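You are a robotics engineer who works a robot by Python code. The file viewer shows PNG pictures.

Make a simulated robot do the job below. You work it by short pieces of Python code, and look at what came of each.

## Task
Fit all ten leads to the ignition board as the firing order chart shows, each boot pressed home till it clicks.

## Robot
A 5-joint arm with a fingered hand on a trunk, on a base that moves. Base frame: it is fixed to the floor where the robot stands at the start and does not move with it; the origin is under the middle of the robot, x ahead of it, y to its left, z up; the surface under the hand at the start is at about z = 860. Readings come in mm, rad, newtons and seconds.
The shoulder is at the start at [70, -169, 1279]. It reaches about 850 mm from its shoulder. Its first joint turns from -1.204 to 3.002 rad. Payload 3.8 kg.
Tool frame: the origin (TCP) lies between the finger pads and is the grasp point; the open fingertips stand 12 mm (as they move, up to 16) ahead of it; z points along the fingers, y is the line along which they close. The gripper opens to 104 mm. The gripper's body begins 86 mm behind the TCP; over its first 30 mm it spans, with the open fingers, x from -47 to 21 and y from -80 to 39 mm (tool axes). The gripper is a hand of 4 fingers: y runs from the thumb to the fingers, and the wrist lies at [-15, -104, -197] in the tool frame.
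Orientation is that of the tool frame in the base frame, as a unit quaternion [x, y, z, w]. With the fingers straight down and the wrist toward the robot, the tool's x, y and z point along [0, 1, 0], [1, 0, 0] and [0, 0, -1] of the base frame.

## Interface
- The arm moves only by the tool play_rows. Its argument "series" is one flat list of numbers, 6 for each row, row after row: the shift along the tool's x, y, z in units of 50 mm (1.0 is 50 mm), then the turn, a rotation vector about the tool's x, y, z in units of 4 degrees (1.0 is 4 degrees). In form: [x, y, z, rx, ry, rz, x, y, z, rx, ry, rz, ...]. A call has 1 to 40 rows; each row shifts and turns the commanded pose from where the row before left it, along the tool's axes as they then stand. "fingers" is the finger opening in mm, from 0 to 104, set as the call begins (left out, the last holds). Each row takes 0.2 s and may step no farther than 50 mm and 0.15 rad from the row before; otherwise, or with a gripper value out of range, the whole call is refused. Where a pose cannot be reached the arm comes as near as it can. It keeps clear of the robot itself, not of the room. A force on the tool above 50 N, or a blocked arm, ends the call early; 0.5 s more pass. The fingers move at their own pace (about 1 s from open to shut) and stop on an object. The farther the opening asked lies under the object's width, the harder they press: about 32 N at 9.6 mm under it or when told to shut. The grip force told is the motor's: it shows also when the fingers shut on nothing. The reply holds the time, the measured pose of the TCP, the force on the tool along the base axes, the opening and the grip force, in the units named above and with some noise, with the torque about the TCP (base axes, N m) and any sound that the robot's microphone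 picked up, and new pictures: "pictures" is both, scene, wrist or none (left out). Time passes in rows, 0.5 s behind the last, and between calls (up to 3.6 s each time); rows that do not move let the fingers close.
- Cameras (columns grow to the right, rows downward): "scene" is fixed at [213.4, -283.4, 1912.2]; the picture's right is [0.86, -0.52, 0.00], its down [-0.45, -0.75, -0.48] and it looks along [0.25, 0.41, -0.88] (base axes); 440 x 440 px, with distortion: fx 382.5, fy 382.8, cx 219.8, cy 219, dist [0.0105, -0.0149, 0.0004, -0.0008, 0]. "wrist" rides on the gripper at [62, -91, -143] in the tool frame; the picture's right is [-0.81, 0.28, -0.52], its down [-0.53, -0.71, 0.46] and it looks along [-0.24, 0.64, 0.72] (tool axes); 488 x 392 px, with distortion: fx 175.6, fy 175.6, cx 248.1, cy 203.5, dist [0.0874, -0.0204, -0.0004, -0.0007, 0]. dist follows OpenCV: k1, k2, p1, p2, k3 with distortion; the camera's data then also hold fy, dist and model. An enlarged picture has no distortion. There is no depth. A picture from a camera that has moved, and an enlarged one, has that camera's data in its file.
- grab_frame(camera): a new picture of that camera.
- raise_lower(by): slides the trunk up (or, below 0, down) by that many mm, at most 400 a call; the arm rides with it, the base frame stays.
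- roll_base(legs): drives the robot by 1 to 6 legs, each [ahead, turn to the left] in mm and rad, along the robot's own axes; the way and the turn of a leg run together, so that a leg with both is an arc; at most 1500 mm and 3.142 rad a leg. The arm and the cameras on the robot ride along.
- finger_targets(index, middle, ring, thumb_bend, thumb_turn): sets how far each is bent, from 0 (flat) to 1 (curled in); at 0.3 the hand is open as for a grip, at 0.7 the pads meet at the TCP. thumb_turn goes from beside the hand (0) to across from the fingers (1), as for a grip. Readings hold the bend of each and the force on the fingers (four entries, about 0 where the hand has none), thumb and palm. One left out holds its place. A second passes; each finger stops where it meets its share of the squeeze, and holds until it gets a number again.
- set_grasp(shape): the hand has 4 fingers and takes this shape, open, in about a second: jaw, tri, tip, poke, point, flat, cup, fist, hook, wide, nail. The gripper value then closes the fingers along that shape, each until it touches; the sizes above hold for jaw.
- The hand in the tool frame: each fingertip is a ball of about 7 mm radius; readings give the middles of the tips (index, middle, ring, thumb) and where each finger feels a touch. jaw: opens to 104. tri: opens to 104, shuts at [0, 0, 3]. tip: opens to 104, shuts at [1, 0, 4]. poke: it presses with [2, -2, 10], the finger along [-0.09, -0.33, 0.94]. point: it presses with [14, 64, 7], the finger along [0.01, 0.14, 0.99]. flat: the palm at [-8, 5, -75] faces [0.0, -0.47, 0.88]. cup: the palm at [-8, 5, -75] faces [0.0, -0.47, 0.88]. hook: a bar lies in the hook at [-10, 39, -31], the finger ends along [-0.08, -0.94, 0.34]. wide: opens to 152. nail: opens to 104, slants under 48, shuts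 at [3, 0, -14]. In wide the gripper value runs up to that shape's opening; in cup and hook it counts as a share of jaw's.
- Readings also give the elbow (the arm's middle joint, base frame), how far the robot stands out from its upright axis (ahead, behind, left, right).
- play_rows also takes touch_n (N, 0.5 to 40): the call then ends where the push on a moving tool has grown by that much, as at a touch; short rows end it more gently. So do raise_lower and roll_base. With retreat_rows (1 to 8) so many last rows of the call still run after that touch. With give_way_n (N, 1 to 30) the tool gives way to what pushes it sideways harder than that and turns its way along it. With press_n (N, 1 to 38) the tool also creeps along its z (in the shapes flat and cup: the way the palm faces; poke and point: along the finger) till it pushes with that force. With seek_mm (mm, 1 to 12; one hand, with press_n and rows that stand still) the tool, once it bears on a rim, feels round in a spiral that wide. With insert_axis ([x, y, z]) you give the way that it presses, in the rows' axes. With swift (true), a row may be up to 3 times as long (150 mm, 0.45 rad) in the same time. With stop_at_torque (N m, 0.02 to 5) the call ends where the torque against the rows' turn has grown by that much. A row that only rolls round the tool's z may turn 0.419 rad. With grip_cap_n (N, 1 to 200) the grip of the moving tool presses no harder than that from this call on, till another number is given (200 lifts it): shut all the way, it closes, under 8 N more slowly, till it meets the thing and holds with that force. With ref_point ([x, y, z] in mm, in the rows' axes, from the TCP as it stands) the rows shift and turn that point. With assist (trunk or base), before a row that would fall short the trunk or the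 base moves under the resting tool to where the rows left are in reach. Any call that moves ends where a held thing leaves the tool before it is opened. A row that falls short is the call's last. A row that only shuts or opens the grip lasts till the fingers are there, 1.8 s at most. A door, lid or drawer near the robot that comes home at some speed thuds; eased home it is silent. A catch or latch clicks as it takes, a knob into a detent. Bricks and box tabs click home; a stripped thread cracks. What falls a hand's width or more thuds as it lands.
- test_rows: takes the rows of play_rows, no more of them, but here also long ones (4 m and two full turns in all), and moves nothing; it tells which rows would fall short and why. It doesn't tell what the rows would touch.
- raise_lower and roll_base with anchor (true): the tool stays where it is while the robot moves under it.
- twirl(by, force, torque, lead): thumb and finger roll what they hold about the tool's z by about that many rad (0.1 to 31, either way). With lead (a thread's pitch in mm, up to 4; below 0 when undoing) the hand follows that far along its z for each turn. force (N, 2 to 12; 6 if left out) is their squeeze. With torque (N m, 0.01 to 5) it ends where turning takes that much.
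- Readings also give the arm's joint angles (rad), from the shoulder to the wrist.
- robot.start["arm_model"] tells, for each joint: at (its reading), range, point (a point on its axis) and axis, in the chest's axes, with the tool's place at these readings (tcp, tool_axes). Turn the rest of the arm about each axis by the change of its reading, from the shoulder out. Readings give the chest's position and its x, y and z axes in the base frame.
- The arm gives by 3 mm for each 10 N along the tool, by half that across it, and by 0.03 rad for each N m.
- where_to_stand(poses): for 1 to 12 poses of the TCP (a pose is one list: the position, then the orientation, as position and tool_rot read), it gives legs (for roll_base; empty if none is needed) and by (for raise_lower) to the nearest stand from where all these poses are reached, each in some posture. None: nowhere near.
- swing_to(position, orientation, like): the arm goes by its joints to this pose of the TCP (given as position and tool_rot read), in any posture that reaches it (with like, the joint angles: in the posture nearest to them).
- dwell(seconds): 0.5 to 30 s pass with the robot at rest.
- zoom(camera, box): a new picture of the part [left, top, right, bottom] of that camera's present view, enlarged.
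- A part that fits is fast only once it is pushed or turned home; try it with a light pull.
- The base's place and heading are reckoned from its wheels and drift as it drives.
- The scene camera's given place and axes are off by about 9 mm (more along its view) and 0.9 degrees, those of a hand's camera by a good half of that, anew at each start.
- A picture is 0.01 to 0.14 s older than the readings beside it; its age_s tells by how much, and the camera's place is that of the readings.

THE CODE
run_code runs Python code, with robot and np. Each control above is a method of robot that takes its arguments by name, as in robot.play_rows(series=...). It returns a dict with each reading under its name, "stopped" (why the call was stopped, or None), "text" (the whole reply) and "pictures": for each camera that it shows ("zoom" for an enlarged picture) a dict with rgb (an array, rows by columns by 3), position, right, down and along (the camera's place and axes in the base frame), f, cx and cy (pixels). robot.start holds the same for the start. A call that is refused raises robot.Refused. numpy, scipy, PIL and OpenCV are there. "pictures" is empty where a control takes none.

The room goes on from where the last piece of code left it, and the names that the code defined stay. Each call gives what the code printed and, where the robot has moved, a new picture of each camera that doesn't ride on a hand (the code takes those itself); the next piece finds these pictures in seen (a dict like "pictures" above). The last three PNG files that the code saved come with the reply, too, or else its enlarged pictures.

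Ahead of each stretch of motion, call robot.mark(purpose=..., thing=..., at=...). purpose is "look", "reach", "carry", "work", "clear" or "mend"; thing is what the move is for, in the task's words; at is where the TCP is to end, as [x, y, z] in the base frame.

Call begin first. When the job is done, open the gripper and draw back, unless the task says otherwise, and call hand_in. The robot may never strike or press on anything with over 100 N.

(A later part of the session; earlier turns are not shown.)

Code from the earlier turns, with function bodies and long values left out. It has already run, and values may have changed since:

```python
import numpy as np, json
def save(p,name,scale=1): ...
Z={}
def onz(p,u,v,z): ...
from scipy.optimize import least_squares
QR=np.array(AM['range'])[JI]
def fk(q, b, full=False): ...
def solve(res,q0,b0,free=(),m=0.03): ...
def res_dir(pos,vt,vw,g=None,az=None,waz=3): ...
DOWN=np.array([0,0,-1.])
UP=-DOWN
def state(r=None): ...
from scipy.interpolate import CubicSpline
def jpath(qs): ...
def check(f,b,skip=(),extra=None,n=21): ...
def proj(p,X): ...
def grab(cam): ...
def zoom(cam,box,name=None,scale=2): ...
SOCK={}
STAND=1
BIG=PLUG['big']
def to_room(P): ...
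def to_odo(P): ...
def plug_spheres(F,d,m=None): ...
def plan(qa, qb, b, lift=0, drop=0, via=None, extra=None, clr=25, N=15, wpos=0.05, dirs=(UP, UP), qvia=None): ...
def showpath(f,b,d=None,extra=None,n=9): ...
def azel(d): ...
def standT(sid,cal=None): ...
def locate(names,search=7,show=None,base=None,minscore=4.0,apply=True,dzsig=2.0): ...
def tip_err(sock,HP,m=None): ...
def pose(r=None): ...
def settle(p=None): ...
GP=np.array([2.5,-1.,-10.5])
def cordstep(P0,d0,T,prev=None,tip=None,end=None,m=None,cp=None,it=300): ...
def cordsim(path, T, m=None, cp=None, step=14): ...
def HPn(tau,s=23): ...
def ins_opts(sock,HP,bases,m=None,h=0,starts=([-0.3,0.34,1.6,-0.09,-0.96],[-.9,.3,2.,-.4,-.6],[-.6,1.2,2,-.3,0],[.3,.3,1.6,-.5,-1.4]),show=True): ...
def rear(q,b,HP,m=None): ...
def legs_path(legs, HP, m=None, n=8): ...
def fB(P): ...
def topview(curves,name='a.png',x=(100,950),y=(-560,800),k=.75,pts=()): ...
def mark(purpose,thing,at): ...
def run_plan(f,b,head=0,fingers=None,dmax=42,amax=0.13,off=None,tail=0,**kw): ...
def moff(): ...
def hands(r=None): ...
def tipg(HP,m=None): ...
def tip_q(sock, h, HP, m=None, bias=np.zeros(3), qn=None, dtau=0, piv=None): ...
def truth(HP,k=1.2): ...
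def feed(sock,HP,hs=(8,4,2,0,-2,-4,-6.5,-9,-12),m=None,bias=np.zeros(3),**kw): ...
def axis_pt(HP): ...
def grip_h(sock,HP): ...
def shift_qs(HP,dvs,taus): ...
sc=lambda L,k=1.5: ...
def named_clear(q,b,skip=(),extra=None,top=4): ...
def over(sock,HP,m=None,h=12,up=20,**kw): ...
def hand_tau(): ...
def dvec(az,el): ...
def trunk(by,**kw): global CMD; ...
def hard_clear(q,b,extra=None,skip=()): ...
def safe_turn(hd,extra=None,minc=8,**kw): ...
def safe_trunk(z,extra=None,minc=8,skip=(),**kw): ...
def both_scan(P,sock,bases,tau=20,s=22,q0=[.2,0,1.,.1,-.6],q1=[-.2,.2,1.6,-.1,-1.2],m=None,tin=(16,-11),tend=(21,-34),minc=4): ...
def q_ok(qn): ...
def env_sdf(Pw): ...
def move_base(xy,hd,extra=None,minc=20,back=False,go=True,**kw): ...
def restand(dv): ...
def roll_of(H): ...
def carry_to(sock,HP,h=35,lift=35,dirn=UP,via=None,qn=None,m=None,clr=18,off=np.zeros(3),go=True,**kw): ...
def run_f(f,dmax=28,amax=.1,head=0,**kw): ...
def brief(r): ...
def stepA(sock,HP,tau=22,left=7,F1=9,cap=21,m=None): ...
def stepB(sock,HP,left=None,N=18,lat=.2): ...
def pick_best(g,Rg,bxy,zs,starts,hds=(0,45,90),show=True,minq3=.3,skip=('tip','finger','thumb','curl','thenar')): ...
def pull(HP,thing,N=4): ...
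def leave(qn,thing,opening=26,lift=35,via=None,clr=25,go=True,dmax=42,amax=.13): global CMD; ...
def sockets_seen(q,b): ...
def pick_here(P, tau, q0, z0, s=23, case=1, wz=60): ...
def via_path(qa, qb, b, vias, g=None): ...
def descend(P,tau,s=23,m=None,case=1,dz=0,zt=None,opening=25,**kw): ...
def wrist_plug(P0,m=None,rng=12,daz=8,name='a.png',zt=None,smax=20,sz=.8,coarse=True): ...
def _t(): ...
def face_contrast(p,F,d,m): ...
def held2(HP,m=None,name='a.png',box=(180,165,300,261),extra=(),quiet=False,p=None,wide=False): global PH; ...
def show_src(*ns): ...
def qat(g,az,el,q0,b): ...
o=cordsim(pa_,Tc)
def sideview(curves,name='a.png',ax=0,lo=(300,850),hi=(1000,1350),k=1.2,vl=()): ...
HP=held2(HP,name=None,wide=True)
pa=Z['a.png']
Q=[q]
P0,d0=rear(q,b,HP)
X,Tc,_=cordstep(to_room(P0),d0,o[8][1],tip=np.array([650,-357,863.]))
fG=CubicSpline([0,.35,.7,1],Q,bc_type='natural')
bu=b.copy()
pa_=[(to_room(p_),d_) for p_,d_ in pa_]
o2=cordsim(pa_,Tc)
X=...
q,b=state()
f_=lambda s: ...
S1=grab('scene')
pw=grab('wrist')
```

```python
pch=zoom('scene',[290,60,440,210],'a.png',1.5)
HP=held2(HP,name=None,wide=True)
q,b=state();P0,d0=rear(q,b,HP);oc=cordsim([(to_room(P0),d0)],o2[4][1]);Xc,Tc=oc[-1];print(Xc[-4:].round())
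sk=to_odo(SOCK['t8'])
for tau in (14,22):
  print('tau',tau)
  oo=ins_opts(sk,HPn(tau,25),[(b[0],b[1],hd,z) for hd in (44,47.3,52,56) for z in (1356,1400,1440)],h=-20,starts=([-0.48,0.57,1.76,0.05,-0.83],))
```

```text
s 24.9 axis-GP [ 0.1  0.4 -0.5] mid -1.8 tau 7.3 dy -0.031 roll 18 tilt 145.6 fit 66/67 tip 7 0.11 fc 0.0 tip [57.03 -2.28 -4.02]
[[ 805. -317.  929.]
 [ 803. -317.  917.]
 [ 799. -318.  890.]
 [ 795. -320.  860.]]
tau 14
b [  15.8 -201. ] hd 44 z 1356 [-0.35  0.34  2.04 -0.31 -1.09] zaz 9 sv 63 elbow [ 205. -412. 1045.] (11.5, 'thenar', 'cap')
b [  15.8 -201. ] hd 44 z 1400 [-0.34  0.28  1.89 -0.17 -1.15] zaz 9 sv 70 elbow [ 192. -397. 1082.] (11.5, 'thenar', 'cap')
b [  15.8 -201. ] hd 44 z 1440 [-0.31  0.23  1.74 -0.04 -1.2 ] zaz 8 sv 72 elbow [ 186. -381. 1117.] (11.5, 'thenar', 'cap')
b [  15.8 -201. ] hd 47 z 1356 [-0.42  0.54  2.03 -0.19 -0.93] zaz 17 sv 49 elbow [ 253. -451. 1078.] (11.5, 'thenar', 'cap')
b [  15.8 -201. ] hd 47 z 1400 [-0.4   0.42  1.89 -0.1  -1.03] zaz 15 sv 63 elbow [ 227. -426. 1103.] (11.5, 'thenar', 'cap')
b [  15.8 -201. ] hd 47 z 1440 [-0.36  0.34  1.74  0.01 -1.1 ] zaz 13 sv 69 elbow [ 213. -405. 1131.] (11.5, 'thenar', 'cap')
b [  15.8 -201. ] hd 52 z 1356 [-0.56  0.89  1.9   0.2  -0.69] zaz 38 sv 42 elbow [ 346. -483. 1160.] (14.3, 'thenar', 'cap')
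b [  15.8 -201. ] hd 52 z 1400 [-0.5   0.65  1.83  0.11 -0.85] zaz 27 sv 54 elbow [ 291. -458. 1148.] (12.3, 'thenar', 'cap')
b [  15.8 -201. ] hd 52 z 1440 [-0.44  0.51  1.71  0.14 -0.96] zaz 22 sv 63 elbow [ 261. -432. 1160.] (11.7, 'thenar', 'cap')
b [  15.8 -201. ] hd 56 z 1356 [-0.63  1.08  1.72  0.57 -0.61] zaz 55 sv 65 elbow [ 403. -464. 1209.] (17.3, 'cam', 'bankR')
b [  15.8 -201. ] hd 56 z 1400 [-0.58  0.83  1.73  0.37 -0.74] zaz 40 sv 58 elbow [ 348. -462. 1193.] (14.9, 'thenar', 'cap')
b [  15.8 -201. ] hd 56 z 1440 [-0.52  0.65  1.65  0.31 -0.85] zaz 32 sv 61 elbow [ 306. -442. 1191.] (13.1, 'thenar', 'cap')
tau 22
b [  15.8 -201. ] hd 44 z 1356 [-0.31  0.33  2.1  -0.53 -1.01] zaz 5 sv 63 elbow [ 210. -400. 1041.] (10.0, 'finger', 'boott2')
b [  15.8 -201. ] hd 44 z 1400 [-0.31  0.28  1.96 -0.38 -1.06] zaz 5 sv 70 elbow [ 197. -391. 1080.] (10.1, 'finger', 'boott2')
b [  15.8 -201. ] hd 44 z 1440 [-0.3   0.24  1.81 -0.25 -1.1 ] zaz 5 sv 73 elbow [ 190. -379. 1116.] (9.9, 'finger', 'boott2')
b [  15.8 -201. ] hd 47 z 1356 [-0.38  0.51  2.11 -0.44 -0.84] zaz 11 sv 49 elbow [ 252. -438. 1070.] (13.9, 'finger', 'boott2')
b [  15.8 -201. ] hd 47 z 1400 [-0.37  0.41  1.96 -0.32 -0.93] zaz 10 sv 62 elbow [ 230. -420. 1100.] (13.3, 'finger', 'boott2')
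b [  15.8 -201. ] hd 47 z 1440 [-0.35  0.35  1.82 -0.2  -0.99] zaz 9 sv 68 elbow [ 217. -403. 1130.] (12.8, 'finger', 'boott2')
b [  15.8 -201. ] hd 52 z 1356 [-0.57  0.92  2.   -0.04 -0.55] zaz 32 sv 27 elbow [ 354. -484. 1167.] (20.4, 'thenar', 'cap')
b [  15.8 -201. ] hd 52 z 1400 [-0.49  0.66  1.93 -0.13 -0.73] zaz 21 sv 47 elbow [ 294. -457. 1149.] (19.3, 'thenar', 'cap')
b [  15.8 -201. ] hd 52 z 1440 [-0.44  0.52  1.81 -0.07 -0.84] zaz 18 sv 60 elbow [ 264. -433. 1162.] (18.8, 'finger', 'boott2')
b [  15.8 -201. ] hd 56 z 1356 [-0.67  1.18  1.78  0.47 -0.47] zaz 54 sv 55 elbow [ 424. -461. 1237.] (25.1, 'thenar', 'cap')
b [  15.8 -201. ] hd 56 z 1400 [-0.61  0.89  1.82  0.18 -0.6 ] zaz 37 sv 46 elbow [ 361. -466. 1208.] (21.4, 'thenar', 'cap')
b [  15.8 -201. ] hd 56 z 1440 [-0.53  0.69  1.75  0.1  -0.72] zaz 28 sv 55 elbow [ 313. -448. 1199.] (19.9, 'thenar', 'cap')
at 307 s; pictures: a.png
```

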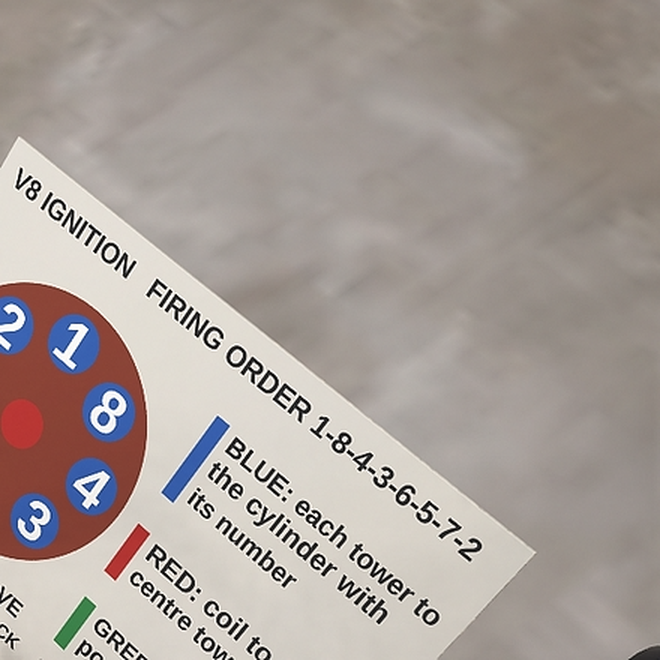

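```python
def hyp_tail(sock,xy,el=-58,m=None):
    m=m or BIG;az=np.degrees(np.arctan2(xy[1]-sock[1],xy[0]-sock[0]));d=dvec(az,el);tip=np.r_[xy,863.];u=np.cross(d,UP);u/=np.linalg.norm(u);return tip-d*(m['pin']-3),d,u
for xy in [(560,-345),(520,-345),(610,-340)]:
    Ph=hyp_tail(SOCK['t8'],xy);print(xy)
    both_scan(Ph,SOCK['c8'],[(b[0],b[1],hd,z) for hd in (35,41,47.3,52) for z in (1330,1380,1430)],q0=[-0.5,0.6,1.84,-0.44,-1.3],q1=[-.4,.6,1.8,-.1,-1.],minc=-5)
```

```text
(560, -345)
0 (np.float64(15.8), np.float64(-201.0), 35, 1330) g [-0.99  1.62  1.74  0.36 -0.51] sv24 (26, 'finger', 'table') | i [-0.32  0.49  1.99 -0.39 -0.86] zaz -3 (12, 'finger', 'bankR')
1 (np.float64(15.8), np.float64(-201.0), 35, 1380) g [-0.67  0.86  1.86 -0.26 -0.99] sv34 (15, 'finger', 'table') | i [-0.3   0.4   1.82 -0.24 -0.95] zaz -4 (12, 'finger', 'bankR')
2 (np.float64(15.8), np.float64(-201.0), 35, 1430) g [-0.56  0.64  1.68 -0.18 -1.19] sv54 (15, 'finger', 'table') | i [-0.27  0.33  1.63 -0.08 -1.01] zaz -4 (12, 'finger', 'bankR')
3 (np.float64(15.8), np.float64(-201.0), 41, 1380) g [-0.92  1.24  1.74  0.13 -0.69] sv29 (21, 'finger', 'table') | i [-0.44  0.65  1.79 -0.03 -0.73] zaz 9 (12, 'finger', 'bankR')
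4 (np.float64(15.8), np.float64(-201.0), 41, 1430) g [-0.71  0.82  1.66 -0.06 -0.99] sv45 (16, 'finger', 'table') | i [-0.37  0.51  1.62  0.05 -0.85] zaz 5 (12, 'finger', 'bankR')
5 (np.float64(15.8), np.float64(-201.0), 47.3, 1380) g [-1.1   1.43  1.5   0.59 -0.61] sv56 (29, 'finger', 'table') | i [-0.59  0.91  1.62  0.38 -0.59] zaz 29 (12, 'finger', 'bankR')
6 (np.float64(15.8), np.float64(-201.0), 47.3, 1430) g [-0.88  1.01  1.58  0.17 -0.81] sv47 (20, 'finger', 'table') | i [-0.49  0.69  1.53  0.29 -0.71] zaz 18 (12, 'finger', 'bankR')
7 (np.float64(15.8), np.float64(-201.0), 52, 1430) g [-0.98  1.09  1.47  0.38 -0.74] sv59 (23, 'finger', 'table') | i [-0.57  0.8   1.42  0.52 -0.66] zaz 29 (12, 'finger', 'bankR')
(520, -345)
0 (np.float64(15.8), np.float64(-201.0), 35, 1380) g [-0.76  0.89  1.96 -0.31 -0.92] sv26 (17, 'finger', 'table') | i [-0.3   0.4   1.82 -0.24 -0.95] zaz -4 (12, 'finger', 'bankR')
1 (np.float64(15.8), np.float64(-201.0), 35, 1430) g [-0.64  0.64  1.79 -0.26 -1.14] sv52 (16, 'finger', 'table') | i [-0.27  0.33  1.63 -0.08 -1.01] zaz -4 (12, 'finger', 'bankR')
2 (np.float64(15.8), np.float64(-201.0), 41, 1380) g [-1.04  1.37  1.75  0.26 -0.59] sv34 (27, 'finger', 'table') | i [-0.44  0.65  1.79 -0.03 -0.73] zaz 9 (12, 'finger', 'bankR')
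3 (np.float64(15.8), np.float64(-201.0), 41, 1430) g [-0.79  0.84  1.76 -0.11 -0.93] sv42 (19, 'finger', 'table') | i [-0.37  0.51  1.62  0.05 -0.85] zaz 5 (12, 'finger', 'bankR')
4 (np.float64(15.8), np.float64(-201.0), 47.3, 1430) g [-0.97  1.04  1.66  0.16 -0.75] sv47 (23, 'finger', 'table') | i [-0.49  0.69  1.53  0.29 -0.71] zaz 18 (12, 'finger', 'bankR')
5 (np.float64(15.8), np.float64(-201.0), 52, 1430) g [-1.06  1.12  1.54  0.39 -0.69] sv62 (27, 'finger', 'table') | i [-0.57  0.8   1.42  0.52 -0.66] zaz 29 (12, 'finger', 'bankR')
(610, -340)
0 (np.float64(15.8), np.float64(-201.0), 35, 1330) g [-0.68  1.12  1.86 -0.16 -0.82] sv11 (15, 'finger', 'table') | i [-0.32  0.49  1.99 -0.39 -0.86] zaz -3 (12, 'finger', 'bankR')
1 (np.float64(15.8), np.float64(-201.0), 35, 1380) g [-0.53  0.79  1.72 -0.17 -1.1 ] sv45 (13, 'finger', 'table') | i [-0.3   0.4   1.82 -0.24 -0.95] zaz -4 (12, 'finger', 'bankR')
2 (np.float64(15.8), np.float64(-201.0), 35, 1430) g [-0.43  0.62  1.52 -0.06 -1.26] sv58 (13, 'finger', 'table') | i [-0.27  0.33  1.63 -0.08 -1.01] zaz -4 (12, 'finger', 'bankR')
3 (np.float64(15.8), np.float64(-201.0), 41, 1330) g [-1.01  1.61  1.51  0.61 -0.56] sv44 (25, 'finger', 'table') | i [-0.52  0.89  1.89  0.02 -0.56] zaz 18 (12, 'finger', 'bankR')
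4 (np.float64(15.8), np.float64(-201.0), 41, 1380) g [-0.74  1.06  1.66  0.04 -0.84] sv33 (16, 'finger', 'table') | i [-0.44  0.65  1.79 -0.03 -0.73] zaz 9 (12, 'finger', 'bankR')
5 (np.float64(15.8), np.float64(-201.0), 41, 1430) g [-0.57  0.78  1.51  0.03 -1.08] sv50 (14, 'finger', 'table') | i [-0.37  0.51  1.62  0.05 -0.85] zaz 5 (12, 'finger', 'bankR')
6 (np.float64(15.8), np.float64(-201.0), 47.3, 1380) g [-0.96  1.31  1.48  0.45 -0.68] sv55 (22, 'finger', 'table') | i [-0.59  0.91  1.62  0.38 -0.59] zaz 29 (12, 'finger', 'bankR')
7 (np.float64(15.8), np.float64(-201.0), 47.3, 1430) g [-0.74  0.94  1.46  0.2  -0.91] sv48 (16, 'finger', 'table') | i [-0.49  0.69  1.53  0.29 -0.71] zaz 18 (12, 'finger', 'bankR')
8 (np.float64(15.8), np.float64(-201.0), 52, 1380) g [-1.05  1.36  1.33  0.69 -0.67] sv70 (25, 'finger', 'table') | i [-0.66  1.02  1.46  0.68 -0.56] zaz 42 (12, 'finger', 'bankR')
9 (np.float64(15.8), np.float64(-201.0), 52, 1430) g [-0.85  1.03  1.37  0.37 -0.82] sv55 (19, 'finger', 'table') | i [-0.57  0.8   1.42  0.52 -0.66] zaz 29 (12, 'finger', 'bankR')
at 307 s; pictures: none, as the robot has not moved
```

```python
def simpath(legs,HP,Tc,m=None,n=10):
    pa_=legs_path(legs,HP,m,n=n);B_,o_=standT(STAND);return cordsim([(to_room(p_),B_@d_) for p_,d_ in pa_],Tc,m)
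def rep(o,k=2):
    for X,T in o[::k]+[o[-1]]: print('   rear',X[0].round(),'tail',X[-1].round(),np.round(azel(T[-1])),'top %.0f'%X[:,2].max())
q,b=state();bu=b.copy();bu[3]=1430;Hc=HPn(12,25)
qh,_,e=solve(res_dir(sk+[0,0,35],Hc[1],DOWN,g=tipg(Hc)),[-.36,.34,1.74,0,-1.1],bu);qi,_,e=solve(res_dir(sk+[0,0,-30],Hc[1],DOWN,g=tipg(Hc)),qh,bu)
EX=plug_spheres(Hc[0],Hc[1])
f1=plan(q,qh,bu,drop=30,extra=EX,wpos=.05);showpath(f1,bu,Hc[1],EX,9)
o=simpath([('b',q,b,bu),('q',f1,bu),('q',jpath([qh,qi]),bu)],Hc,Tc);rep(o[10:])
topview([(X,(0,0,255)) for X,_ in o[::2]],pts=[X[-1] for X,_ in o])
```

```text
0.00 [ 874. -314. 1363.] [0.61 0.15 0.78] [ 0.47  1.14  1.5  -1.46  2.3 ] (209.6, 'curl', 'chart')
0.12 [ 851. -262. 1317.] [0.52 0.77 0.37] [ 0.28  1.17  1.65 -1.31  1.74] (157.0, 'tip', 'chart')
0.25 [ 813. -214. 1269.] [ 0.18  0.97 -0.18] [ 0.11  1.18  1.78 -1.16  1.22] (117.3, 'plug', 'chart')
0.38 [ 765. -171. 1221.] [-0.16  0.77 -0.62] [-0.03  1.16  1.91 -0.99  0.73] (124.3, 'tip', 'chart')
0.50 [ 709. -132. 1176.] [-0.33  0.41 -0.85] [-0.16  1.1   2.   -0.8   0.28] (154.4, 'tip', 'chart')
0.62 [ 649. -100. 1137.] [-0.3   0.12 -0.95] [-0.27  0.99  2.07 -0.61 -0.12] (113.5, 'plug', 'cordL1')
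0.75 [ 594.  -77. 1106.] [-0.18 -0.   -0.98] [-0.36  0.84  2.09 -0.41 -0.48] (64.3, 'finger', 'cordL1')
0.88 [ 554.  -66. 1077.] [-0.07 -0.01 -1.  ] [-0.42  0.66  2.06 -0.23 -0.78] (36.0, 'finger', 'cordL7')
1.00 [ 539.  -61. 1038.] [ 0.  0. -1.] [-0.42  0.48  1.95 -0.1  -1.  ] (24.6, 'plug', 'boott1')
   rear [ 877. -293. 1348.] tail [ 826. -307.  932.] [-165.  -89.] top 1348
   rear [ 835. -226. 1284.] tail [ 800. -333.  901.] [-108.  -87.] top 1284
   rear [ 766. -155. 1218.] tail [ 815. -299.  884.] [-71. -86.] top 1228
   rear [ 674.  -91. 1155.] tail [ 822. -197.  863.] [-54. -80.] top 1181
   rear [ 585.  -56. 1108.] tail [ 798. -152.  862.] [-36. -68.] top 1147
   rear [ 546.  -46. 1052.] tail [ 794. -149.  860.] [-22. -61.] top 1106
   rear [ 548.  -47. 1039.] tail [ 794. -149.  860.] [-22. -63.] top 1098
   rear [ 548.  -47. 1026.] tail [ 795. -150.  859.] [-22. -64.] top 1091
   rear [ 548.  -47. 1013.] tail [ 796. -150.  859.] [-22. -64.] top 1083
   rear [ 548.  -47. 1000.] tail [ 797. -151.  859.] [-22. -64.] top 1074
   rear [546. -46. 987.] tail [ 799. -151.  859.] [-22. -63.] top 1066
   rear [546. -46. 987.] tail [ 799. -151.  859.] [-22. -63.] top 1066
at 307 s; pictures: a.png
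```

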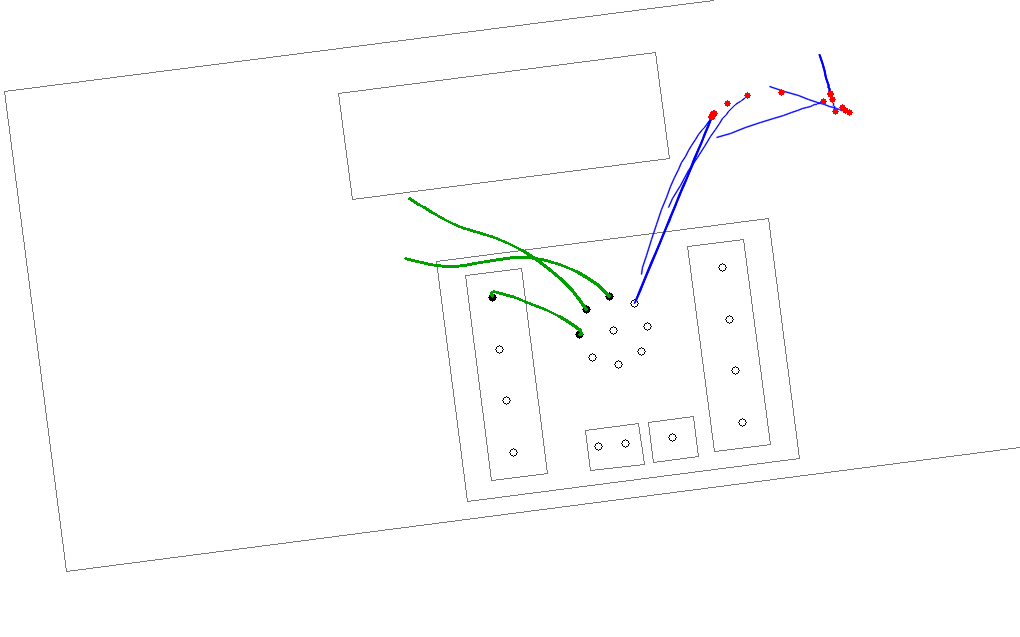

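```python
def way_path(q,b,ways,qend,H,S_=None):
    # ways: (room position of the grip point, az, el of the pin)
    Q=[q];n=len(ways)+1
    for i,(g,az,el) in enumerate(ways):
        q0=Q[-1]+(qend-Q[-1])/(n-i)
        qq,_,e=solve(res_dir(to_odo(np.array(g,float)),H[1],dvec(az,el),g=GP),q0,b,m=.08);Q.append(qq)
        if e>1: print('way',i,'residual %.0f'%e)
    Q=np.array(Q+[qend]);P=np.array([fk(x,b)[0] for x in Q]);w=np.linalg.norm(np.diff(P,axis=0),axis=1)+100*np.linalg.norm(np.diff(Q,axis=0),axis=1);print(Q.round(2))
    return CubicSpline(np.r_[0,np.cumsum(w)]/w.sum() if S_ is None else S_,Q,bc_type='natural')
f1=way_path(q,bu,[((740,-250,1330),60,15),((610,-190,1250),88,-35),((555,-100,1130),88,-65)],qh,Hc);showpath(f1,bu,Hc[1],EX,9)
o=simpath([('b',q,b,bu),('q',f1,bu),('q',jpath([qh,qi]),bu)],Hc,Tc);rep(o[10:],1)
topview([(X,(0,0,255)) for X,_ in o[::2]],pts=[X[-1] for X,_ in o])
```

```text
way 0 residual 7
way 1 residual 15
way 2 residual 101
[[ 0.47  1.14  1.5  -1.46  2.3 ]
 [-0.61  1.88  2.11 -1.93  2.61]
 [ 0.03  1.05  2.43 -1.93  0.78]
 [-0.2   0.83  2.42 -1.32  0.04]
 [-0.42  0.48  1.95 -0.1  -1.  ]]
0.00 [ 874. -314. 1363.] [0.61 0.15 0.78] [ 0.47  1.14  1.5  -1.46  2.3 ] (209.6, 'curl', 'chart')
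0.12 [ 803. -331. 1386.] [0.55 0.55 0.63] [-0.24  1.65  1.83 -1.71  2.63] (220.2, 'tip', 'chart')
0.25 [ 732. -264. 1333.] [0.5  0.82 0.27] [-0.61  1.89  2.1  -1.92  2.61] (210.1, 'plug', 'chart')
0.38 [ 674. -286. 1301.] [ 0.61  0.79 -0.13] [-0.43  1.65  2.29 -2.05  2.01] (234.5, 'plug', 'chart')
0.50 [ 630. -243. 1261.] [ 0.31  0.82 -0.48] [-0.06  1.22  2.4  -2.02  1.15] (239.2, 'cam', 'cordL7')
0.62 [ 599. -162. 1227.] [-0.2   0.7  -0.69] [ 0.01  0.93  2.46 -1.77  0.48] (187.7, 'plug', 'cordL7')
0.75 [ 569. -118. 1159.] [-0.44  0.32 -0.84] [-0.2   0.83  2.42 -1.31  0.03] (119.2, 'plug', 'cordL1')
0.88 [ 555.  -81. 1092.] [-0.35  0.05 -0.93] [-0.35  0.68  2.23 -0.73 -0.46] (51.0, 'finger', 'cordL7')
1.00 [ 539.  -61. 1038.] [ 0.  0. -1.] [-0.42  0.48  1.95 -0.1  -1.  ] (24.6, 'plug', 'boott1')
   rear [ 877. -293. 1348.] tail [ 826. -307.  932.] [-165.  -89.] top 1348
   rear [ 821. -334. 1373.] tail [ 773. -375.  961.] [-139.  -89.] top 1373
   rear [ 765. -272. 1347.] tail [ 719. -345.  946.] [-122.  -88.] top 1347
   rear [ 710. -265. 1313.] tail [ 652. -356.  926.] [-122.  -88.] top 1313
   rear [ 666. -283. 1292.] tail [ 591. -385.  923.] [-126.  -87.] top 1292
   rear [ 634. -241. 1264.] tail [ 587. -374.  914.] [-109.  -86.] top 1270
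   rear [ 615. -172. 1242.] tail [ 641. -319.  906.] [-80. -86.] top 1252
   rear [ 594. -126. 1197.] tail [ 695. -246.  875.] [-50. -85.] top 1213
   rear [ 575.  -91. 1140.] tail [ 704. -231.  861.] [-103.  -75.] top 1166
   rear [ 565.  -60. 1091.] tail [ 705. -231.  860.] [-101.  -64.] top 1131
   rear [ 546.  -46. 1052.] tail [ 707. -232.  860.] [-49. -70.] top 1110
   rear [ 547.  -47. 1045.] tail [ 707. -232.  859.] [-49. -71.] top 1107
   rear [ 548.  -47. 1039.] tail [ 707. -232.  859.] [-49. -72.] top 1103
   rear [ 548.  -47. 1033.] tail [ 708. -233.  859.] [-48. -72.] top 1099
   rear [ 548.  -47. 1026.] tail [ 708. -233.  859.] [-48. -73.] top 1095
   rear [ 549.  -47. 1020.] tail [ 708. -234.  859.] [-48. -73.] top 1091
   rear [ 548.  -47. 1013.] tail [ 709. -234.  858.] [-48. -73.] top 1087
   rear [ 548.  -47. 1006.] tail [ 709. -234.  858.] [-47. -73.] top 1083
   rear [ 548.  -47. 1000.] tail [ 709. -235.  858.] [-47. -73.] top 1080
   rear [547. -47. 993.] tail [ 710. -235.  858.] [-48. -73.] top 1076
   rear [546. -46. 987.] tail [ 710. -236.  858.] [-49. -72.] top 1072
   rear [546. -46. 987.] tail [ 710. -236.  858.] [-49. -72.] top 1072
at 307 s; pictures: a.png
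```

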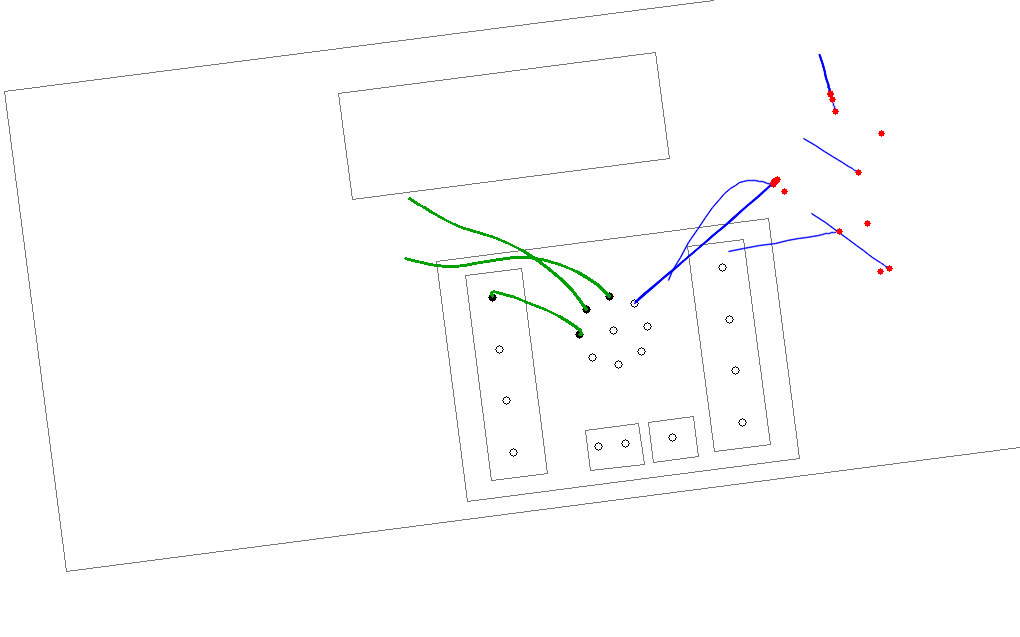

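```python
ELS=np.arange(-80,91,10.);HANG=[];T_h=None
for el in ELS:
    d_=dvec(0,el)
    if T_h is None: T_h=np.tile(dvec(0,-85),(17,1))
    X,T_h,_=cordstep(np.array([0,3000,2000.]),d_,T_h,it=1500);HANG.append((X[-1,0],2000-X[-1,2]))
HANG=np.array(HANG);print(np.c_[ELS,HANG].round())
HS_=CubicSpline(ELS,HANG)
def tailpos(q,b,H,m=None):
    P,d=rear(q,b,H,m);B_,o_=standT(STAND);P=B_@P+o_;d=B_@d;h=np.linalg.norm(d[:2])+1e-6;r,dr=HS_(np.degrees(np.arctan2(d[2],h)));return P+np.r_[d[:2]/h*r,-dr]
def land_q(tg,qref,b,H,w=30,wq=np.ones(5),mg=.1,m=None):
    lo,hi=QR[:,0]+mg,QR[:,1]-mg
    r=least_squares(lambda x:np.r_[tailpos(x,b,H,m)-tg,(x-qref)*w*wq],np.clip(qref,lo+1e-3,hi-1e-3),bounds=(lo,hi));x=r.x
    print(x,'tail',tailpos(x,b,H,m).round(),'rear',to_room(rear(x,b,H,m)[0]).round(),np.round(azel(rear(x,b,H,m)[1])),named_clear(x,b,(),None,1));return x
for s in (.4,.55,.7,.85): land_q(np.array([555,-350,861.]),q+(qh-q)*s,bu,Hc)
```

```text
[[-80.  14. 424.]
 [-70.  28. 423.]
 [-60.  42. 420.]
 [-50.  55. 416.]
 [-40.  68. 411.]
 [-30.  81. 405.]
 [-20.  93. 398.]
 [-10. 104. 390.]
 [  0. 115. 381.]
 [ 10. 125. 371.]
 [ 20. 134. 361.]
 [ 30. 142. 349.]
 [ 40. 150. 337.]
 [ 50. 156. 325.]
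 [ 60. 161. 312.]
 [ 70. 165. 298.]
 [ 80. 168. 285.]
 [ 90. 170. 271.]]
[-0.18  1.16  2.41 -1.91  1.37] tail [ 581. -351.  849.] rear [ 617. -223. 1211.] [-107.   19.] [(218, 'cam', 'cordL7')]
[-0.16  1.11  2.41 -1.91  1.26] tail [ 583. -352.  848.] rear [ 613. -219. 1206.] [-104.   22.] [(213, 'cam', 'cordL7')]
[-0.14  1.07  2.41 -1.91  1.16] tail [ 586. -352.  847.] rear [ 610. -215. 1202.] [-101.   25.] [(210, 'cam', 'cordL7')]
[-0.4   0.85  1.84  0.07 -0.66] tail [ 579. -240.  820.] rear [ 616.  -74. 1091.] [-104.   90.] [(54, 'finger', 'cordL1')]
at 307 s; pictures: none, as the robot has not moved
```

```python
def qspline(Q,b):
    Q=np.array(Q);P=np.array([fk(x,b)[0] for x in Q]);w=np.linalg.norm(np.diff(P,axis=0),axis=1)+100*np.linalg.norm(np.diff(Q,axis=0),axis=1)
    return CubicSpline(np.r_[0,np.cumsum(w)]/w.sum(),Q,bc_type='natural')
ql=land_q(np.array([570,-350,866.]),q+(qh-q)*.6,bu,Hc)
qm=land_q(np.array([690,-340,925.]),(q+ql)/2,bu,Hc)
qk=least_squares(lambda x:np.r_[to_room(rear(x,bu,Hc)[0])-[570,-125,1115],(x-(ql+qh)/2)*40],(ql+qh)/2,bounds=(QR[:,0]+.1,QR[:,1]-.1)).x;print(qk)
f1=qspline([q,qm,ql,qk,qh],bu);showpath(f1,bu,Hc[1],EX,11);print(check(f1,bu,(),EX,31))
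o=simpath([('b',q,b,bu),('q',f1,bu),('q',jpath([qh,qi]),bu)],Hc,Tc,n=12);rep(o[12:26],1);rep(o[-1:])
topview([(X,(0,0,255)) for X,_ in o[::2]],pts=[X[-1] for X,_ in o])
```

```text
[-0.12  1.08  2.41 -1.91  1.13] tail [ 592. -351.  857.] rear [ 614. -213. 1211.] [-101.   26.] [(213, 'cam', 'cordL7')]
[ 0.18  1.23  1.98 -1.8   1.67] tail [ 690. -340.  925.] rear [ 758. -259. 1314.] [-132.   -9.] [(197, 'tip', 'chart')]
[-0.37  0.87  2.35 -1.12  0.05]
0.00 [ 874. -314. 1363.] [0.61 0.15 0.78] [ 0.47  1.14  1.5  -1.46  2.3 ] (209.6, 'curl', 'chart')
0.10 [ 825. -293. 1352.] [0.68 0.5  0.54] [ 0.33  1.2   1.72 -1.62  1.99] (197.4, 'tip', 'chart')
0.20 [ 769. -271. 1327.] [0.67 0.71 0.22] [ 0.2   1.23  1.94 -1.78  1.71] (184.7, 'plug', 'chart')
0.30 [ 707. -250. 1288.] [ 0.57  0.82 -0.06] [ 0.08  1.21  2.15 -1.9   1.51] (198.8, 'plug', 'chart')
0.40 [ 647. -231. 1244.] [ 0.4   0.87 -0.28] [-0.03  1.14  2.32 -1.96  1.33] (231.7, 'plug', 'chart')
0.50 [ 601. -210. 1202.] [ 0.11  0.87 -0.47] [-0.14  1.07  2.43 -1.88  1.08] (208.3, 'plug', 'cordL1')
0.60 [ 573. -184. 1162.] [-0.26  0.72 -0.65] [-0.24  1.    2.45 -1.65  0.71] (161.0, 'plug', 'cordL1')
0.70 [ 559. -151. 1123.] [-0.49  0.4  -0.77] [-0.33  0.92  2.4  -1.32  0.28] (126.6, 'plug', 'cordL1')
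0.80 [ 554. -116. 1088.] [-0.48  0.12 -0.87] [-0.39  0.8   2.29 -0.93 -0.16] (79.7, 'finger', 'cordL1')
0.90 [ 550.  -84. 1059.] [-0.29 -0.01 -0.96] [-0.41  0.65  2.13 -0.52 -0.59] (41.6, 'tip', 'cordL1')
1.00 [ 539.  -61. 1038.] [ 0.  0. -1.] [-0.42  0.48  1.95 -0.1  -1.  ] (24.6, 'plug', 'boott1')
(((24.6, 'plug', 'boott1'), np.float64(1.0)), np.float64(0.05))
   rear [ 877. -293. 1348.] tail [ 826. -307.  932.] [-165.  -89.] top 1348
   rear [ 835. -282. 1342.] tail [ 775. -323.  934.] [-145.  -88.] top 1342
   rear [ 789. -268. 1328.] tail [ 723. -335.  931.] [-135.  -88.] top 1328
   rear [ 739. -254. 1303.] tail [ 672. -341.  919.] [-128.  -87.] top 1303
   rear [ 688. -239. 1271.] tail [ 626. -345.  898.] [-121.  -87.] top 1271
   rear [ 642. -226. 1237.] tail [ 596. -350.  874.] [-111.  -87.] top 1238
   rear [ 608. -209. 1204.] tail [ 593. -352.  861.] [-110.  -89.] top 1210
   rear [ 588. -187. 1173.] tail [ 594. -353.  860.] [-169.  -81.] top 1186
   rear [ 577. -157. 1143.] tail [ 594. -354.  860.] [-144.  -65.] top 1161
   rear [ 571. -124. 1114.] tail [ 596. -354.  861.] [-127.  -52.] top 1136
   rear [ 567.  -92. 1088.] tail [ 610. -340.  861.] [-117.  -49.] top 1118
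   rear [ 560.  -65. 1067.] tail [ 618. -330.  861.] [-103.  -51.] top 1108
   rear [ 546.  -46. 1052.] tail [ 618. -326.  861.] [-75. -53.] top 1100
   rear [ 547.  -47. 1047.] tail [ 618. -326.  861.] [-76. -53.] top 1097
   rear [ 547.  -47. 1047.] tail [ 618. -326.  861.] [-76. -53.] top 1097
   rear [546. -46. 987.] tail [ 619. -329.  859.] [-75. -55.] top 1060
   rear [546. -46. 987.] tail [ 619. -329.  859.] [-75. -55.] top 1060
at 307 s; pictures: a.png
```

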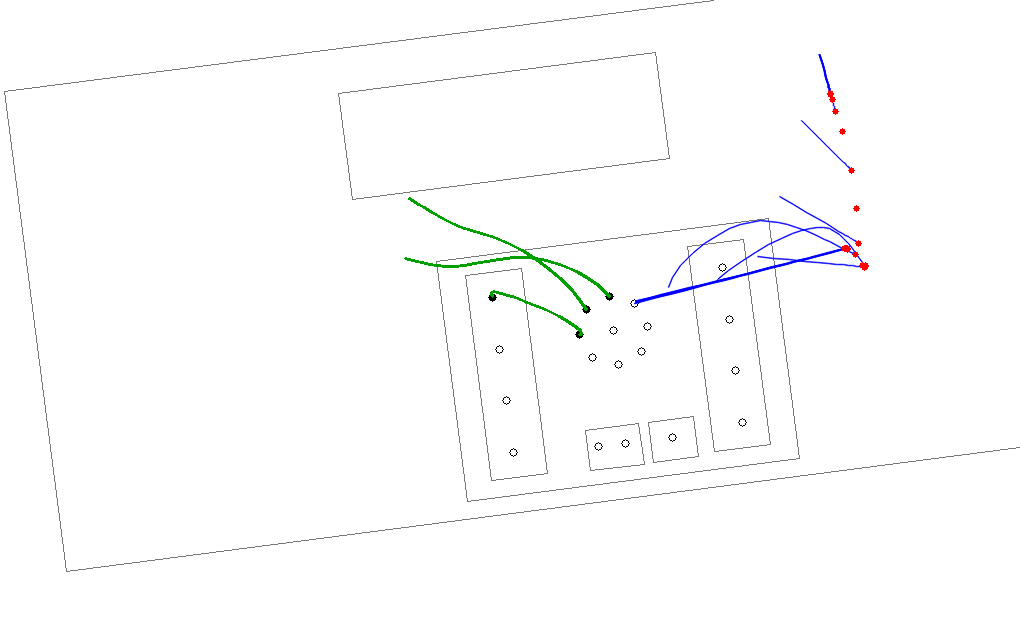

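```python
mark('carry','blue lead for tower 8',fk(qh,bu)[0])
safe_trunk(1430);settle();CMD=pose()
q,b=state();f1=qspline([q,qm,ql,qk,qh],b)
run_plan(f1,b,dmax=26,amax=.1,off=moff());hands();settle();CMD=pose()
HP=held2(HP,wide=True,name='a.png')
print(sockets_seen(*state()))
S1=grab('scene');zoom('scene',[280,230,440,390],'b.png',2)
```

```text
trunk (166, 'thumb', 'chart')
t308 pos[ 886.2 -313.  1352.6] q[ 0.47  1.14  1.5  -1.46  2.3 ] b(15.4 -199.8 47.27 z1429.3) F[0.4, -0.3, -0.8] gap9.3 ff16.0  
t317 pos[ 550.   -55.7 1037.6] q[-0.42  0.48  1.96 -0.11 -1.  ] b(15.3 -199.7 47.27 z1429.3) F[-1.0, 0.1, -1.0] gap9.1 ff15.7  
   rows 40 err [-2.2 -0.5 -0.1] [ 0.1  0.1 -0.2]
  tips [5.1, 10.9, -14.4] [4.4, -13.8, -15.8] ff [13.6, 0.0, 0.1, 0.1, 14.5, 0.0] touch [[5.6, 5.8, -11.2], [3.9, -9.6, -10.2]] M [0.06, -0.02, -0.01]
s 26.2 axis-GP [ 0.   0.3 -0.3] mid -1.5 tau 3.5 dy 0.057 roll 21 tilt 9.3 fit 71/76 tip 7 0.08 fc 1.0 tip [58.55  2.48 -7.43]
['t8', 't4', 't3', 't6', 'tc']
at 317 s; pictures: scene, a.png, b.png
```

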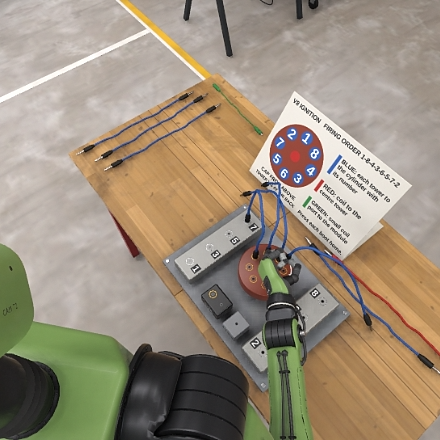

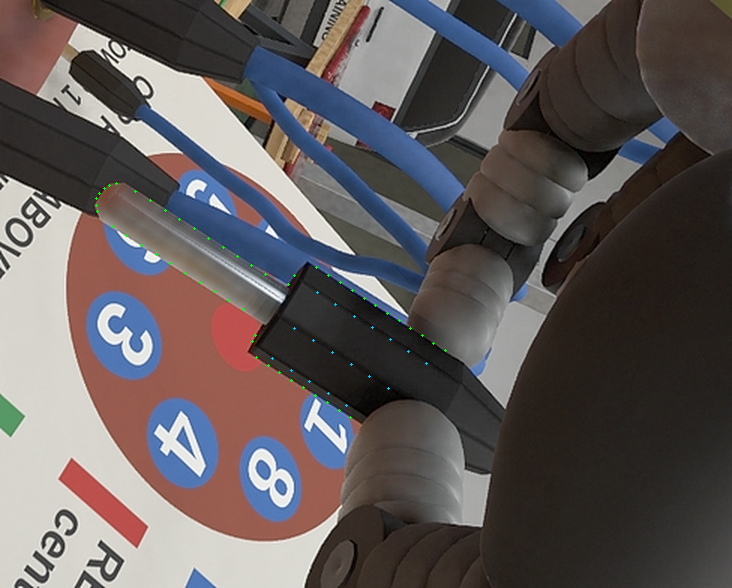

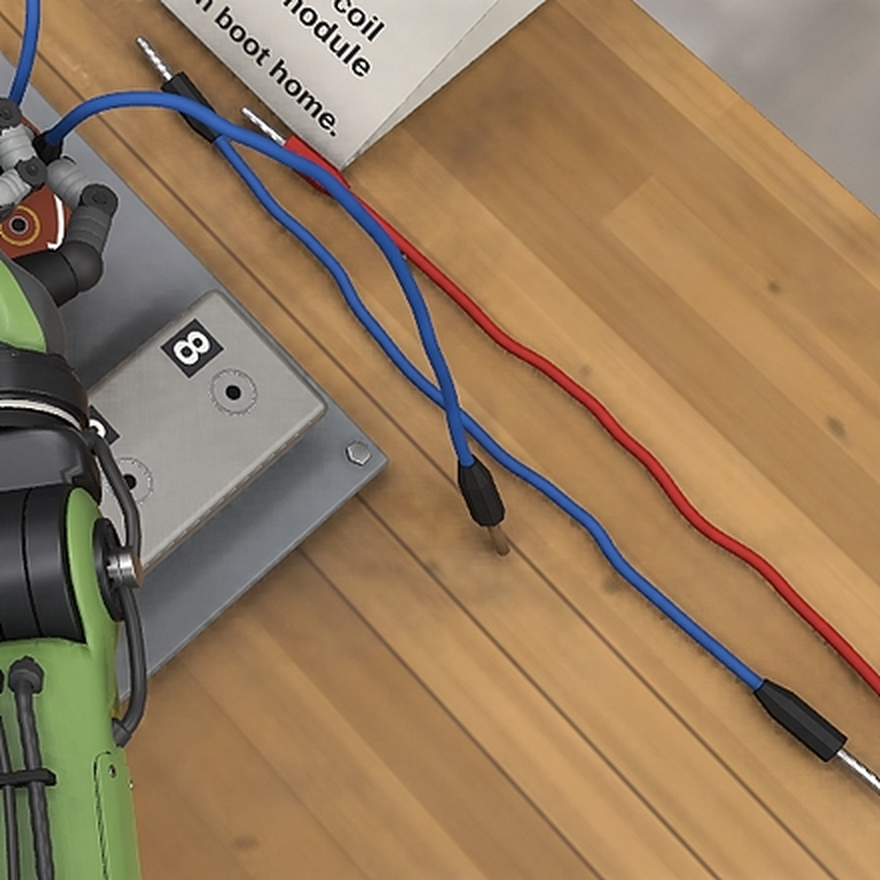

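```python
locate(['t8','t4','t3','t6','tc'],show='a.png')
H=truth(HP);qq=None
for h in (30,10,0,-6,-12):
    qq=tip_q(SOCK['t8'],h,H,qn=qq);print(h,qq,np.round(azel(fk(qq,state()[1])[1][:,2])),named_clear(qq,state()[1],(),None,4))
```

```text
locate: shift [2.03 1.37 2.06] turn -0.06 {'t8': 0.06, 't4': 0.05, 't3': 0.04, 't6': 0.06, 'tc': 0.08}
30 [-0.42  0.46  1.86  0.08 -1.17] [19. -4.] [(27, 'finger', 'cordL7'), (28, 'tip', 'cordL1'), (32, 'tip', 'cordL2'), (37, 'tip', 'boott1')]
10 [-0.4   0.4   1.79  0.12 -1.21] [18. -4.] [(20, 'tip', 'boott1'), (20, 'tip', 'cordL1'), (24, 'tip', 'boott2'), (25, 'tip', 'cordL2')]
0 [-0.39  0.38  1.76  0.14 -1.23] [17. -4.] [(13, 'tip', 'boott1'), (17, 'cam', 'bankR'), (17, 'tip', 'cordL1'), (18, 'tip', 'boott2')]
-6 [-0.39  0.37  1.73  0.16 -1.24] [17. -4.] [(11, 'cam', 'bankR'), (11, 'tip', 'boott1'), (15, 'tip', 'cordL1'), (17, 'tip', 'boott2')]
-12 [-0.38  0.36  1.71  0.17 -1.25] [16. -4.] [(5, 'cam', 'bankR'), (9, 'tip', 'boott1'), (13, 'thenar', 'cap'), (13, 'tip', 'cordL1')]
at 317 s; pictures: a.png
```

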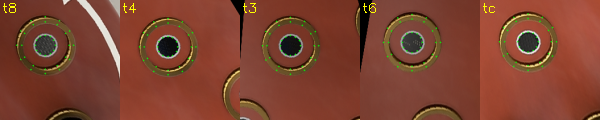

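```python
sock=SOCK['t8'];mark('carry','blue lead into tower 8',to_odo(sock)+[10,0,45])
HP=over(sock,HP,h=10,up=12)
```

```text
(((10.7, 'plug', 'cap'), np.float64(1.0)), np.float64(0.56))
t318 pos[ 548.7  -57.7 1015.4] q[-0.41  0.41  1.8   0.11 -1.2 ] b(15.1 -199.6 47.27 z1429.3) F[0.1, 0.0, -0.1] gap9.1 ff16.1  
   rows 5 err [-1.3  0.8  1.4] [-0.1  0.2 -0.1]
  tips [5.1, 10.9, -14.4] [4.4, -13.8, -15.8] ff [13.5, 0.1, 0.1, 0.0, 14.5, 0.1] touch [[6.0, 5.5, -11.5], [3.6, -9.3, -10.9]] M [0.04, 0.04, 0.01]
s 26.2 axis-GP [-0.   0.5 -0. ] mid -1.5 tau 2.9 dy 0.042 roll 21 tilt 1.2 fit 67/68 tip 7 0.07 fc 1.0 tip [58.52  1.81 -7.66]
tip-socket [ 0.42 -1.72 12.7 ]
px per mm [[6.3, -3.7], [-4.4, -6.2], [1.1, -2.8]]
at 318 s; pictures: scene, a.png, b.png
```

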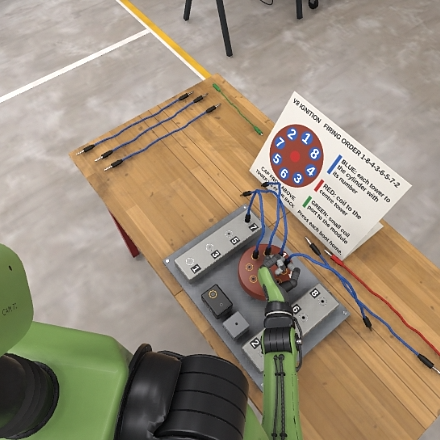

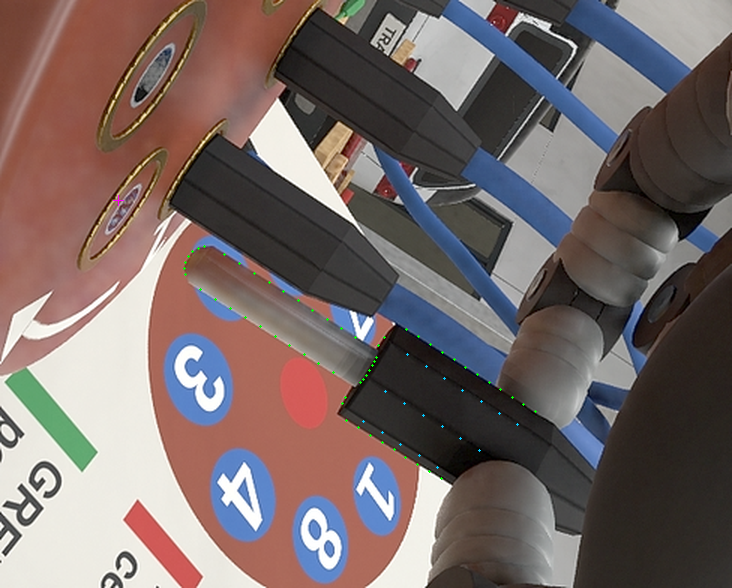

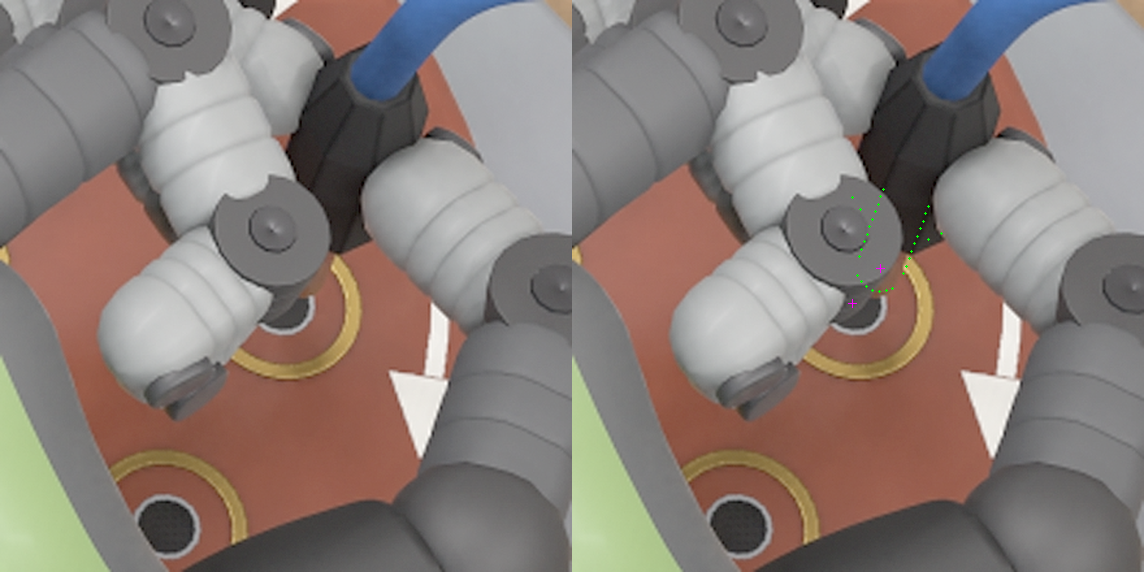

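```python
settle();locate(['t8','t4','tc','t3'],dzsig=.7,show='a.png');HP=held2(HP,wide=True,box=(165,155,285,251),extra=[sock],name='b.png');print(tip_err(sock,truth(HP)))
```

```text
locate: shift [-0.41  0.33 -1.3 ] turn 0.13 {'t8': 0.01, 't4': 0.04, 'tc': 0.04, 't3': 0.05}
s 26.3 axis-GP [ 0.   0.3 -0.3] mid -1.5 tau 4.0 dy 0.055 roll 21 tilt 0.3 fit 74/76 tip 7 0.07 fc 1.0 tip [58.55  2.35 -6.87]
[ 0.58 -0.55 11.29]
at 318 s; pictures: a.png, b.png
```

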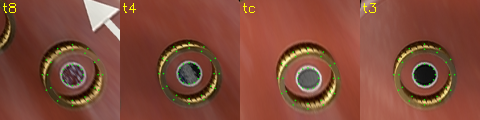

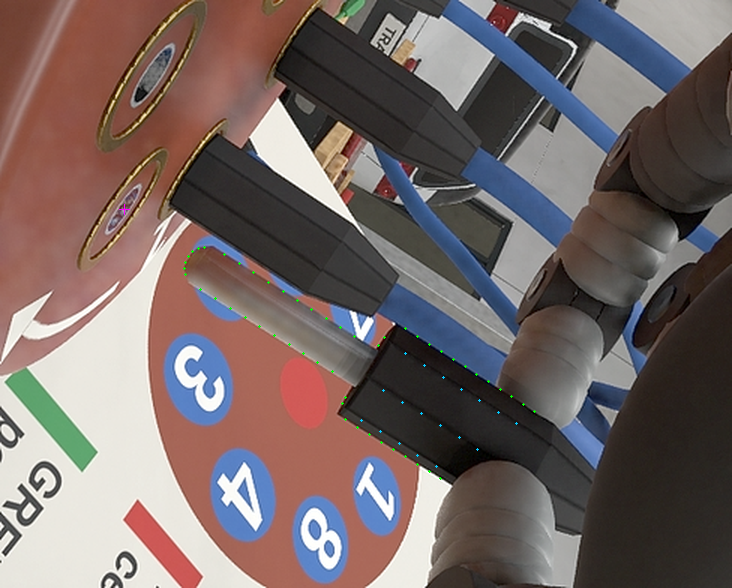

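```python
mark('work','blue lead into tower 8',to_odo(sock)+[10,0,26])
r=feed(sock,HP,hs=(8,4,2,0,-2,-4,-6.5,-9))
H2=held2(HP,wide=True,box=(165,155,285,251),extra=[sock],name='a.png')
c,s=axis_pt(HP);t0=hand_tau();h0=grip_h(sock,HP)[2];print(t0,h0,s)
U=np.arange(1,7)/6;D=s+7-h0-4
for q_ in shift_qs(HP,[[0,0,D*u] for u in U],t0+(24-t0)*np.minimum(1,U*1.5)): print(q_,named_clear(q_,state()[1],('tip',),None,3))
```

```text
clear (8.5, 'cam', 'bankR')
t320 pos[ 549.8  -57.1 1003.7] q[-0.39  0.38  1.76  0.13 -1.23] b(14.9 -199.6 47.27 z1429.3) F[0.1, 0.1, 0.2] gap8.6 ff15.9 | STOP: stopped in row 7: the force on the tool changed by as much as was aske 
   rows 8 err [-0.   1.1 10.1] [-0.5  0.2 -0.3]
  tips [7.2, 11.0, -13.4] [3.6, -14.2, -15.1] ff [13.7, 0.0, 0.0, 0.0, 13.9, 0.0] touch [[7.2, 6.0, -11.8], [4.2, -9.2, -11.6]] M [0.05, 0.04, 0.0]
tip-socket [-0.55 -0.49 -0.53]
s 26.1 axis-GP [-0.  -0.1 -0.2] mid -1.6 tau 0.8 dy -0.046 roll 22 tilt 6.8 fit 74/76 tip 7 0.08 fc 1.0 tip [58.56 -3.61 -9.86]
4.019145784713553 55.600718624360525 26.126529815241103
[-0.39  0.38  1.81  0.01 -1.17] [(17, 'finger', 'boott2'), (20, 'finger', 'boott7'), (21, 'finger', 'cordL2')]
[-0.39  0.37  1.85 -0.12 -1.12] [(15, 'finger', 'boott2'), (19, 'finger', 'boott7'), (19, 'finger', 'cordL2')]
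[-0.37  0.36  1.88 -0.24 -1.06] [(13, 'finger', 'boott2'), (17, 'finger', 'boott7'), (18, 'finger', 'cordL2')]
[-0.35  0.35  1.91 -0.36 -1.  ] [(11, 'finger', 'boott2'), (16, 'finger', 'boott7'), (16, 'finger', 'cordL2')]
[-0.35  0.35  1.9  -0.35 -1.01] [(11, 'finger', 'boott2'), (16, 'curl', 'boott1'), (16, 'finger', 'boott7')]
[-0.35  0.34  1.88 -0.33 -1.02] [(11, 'finger', 'boott2'), (14, 'curl', 'boott1'), (16, 'finger', 'boott7')]
at 320 s; pictures: scene, a.png
```

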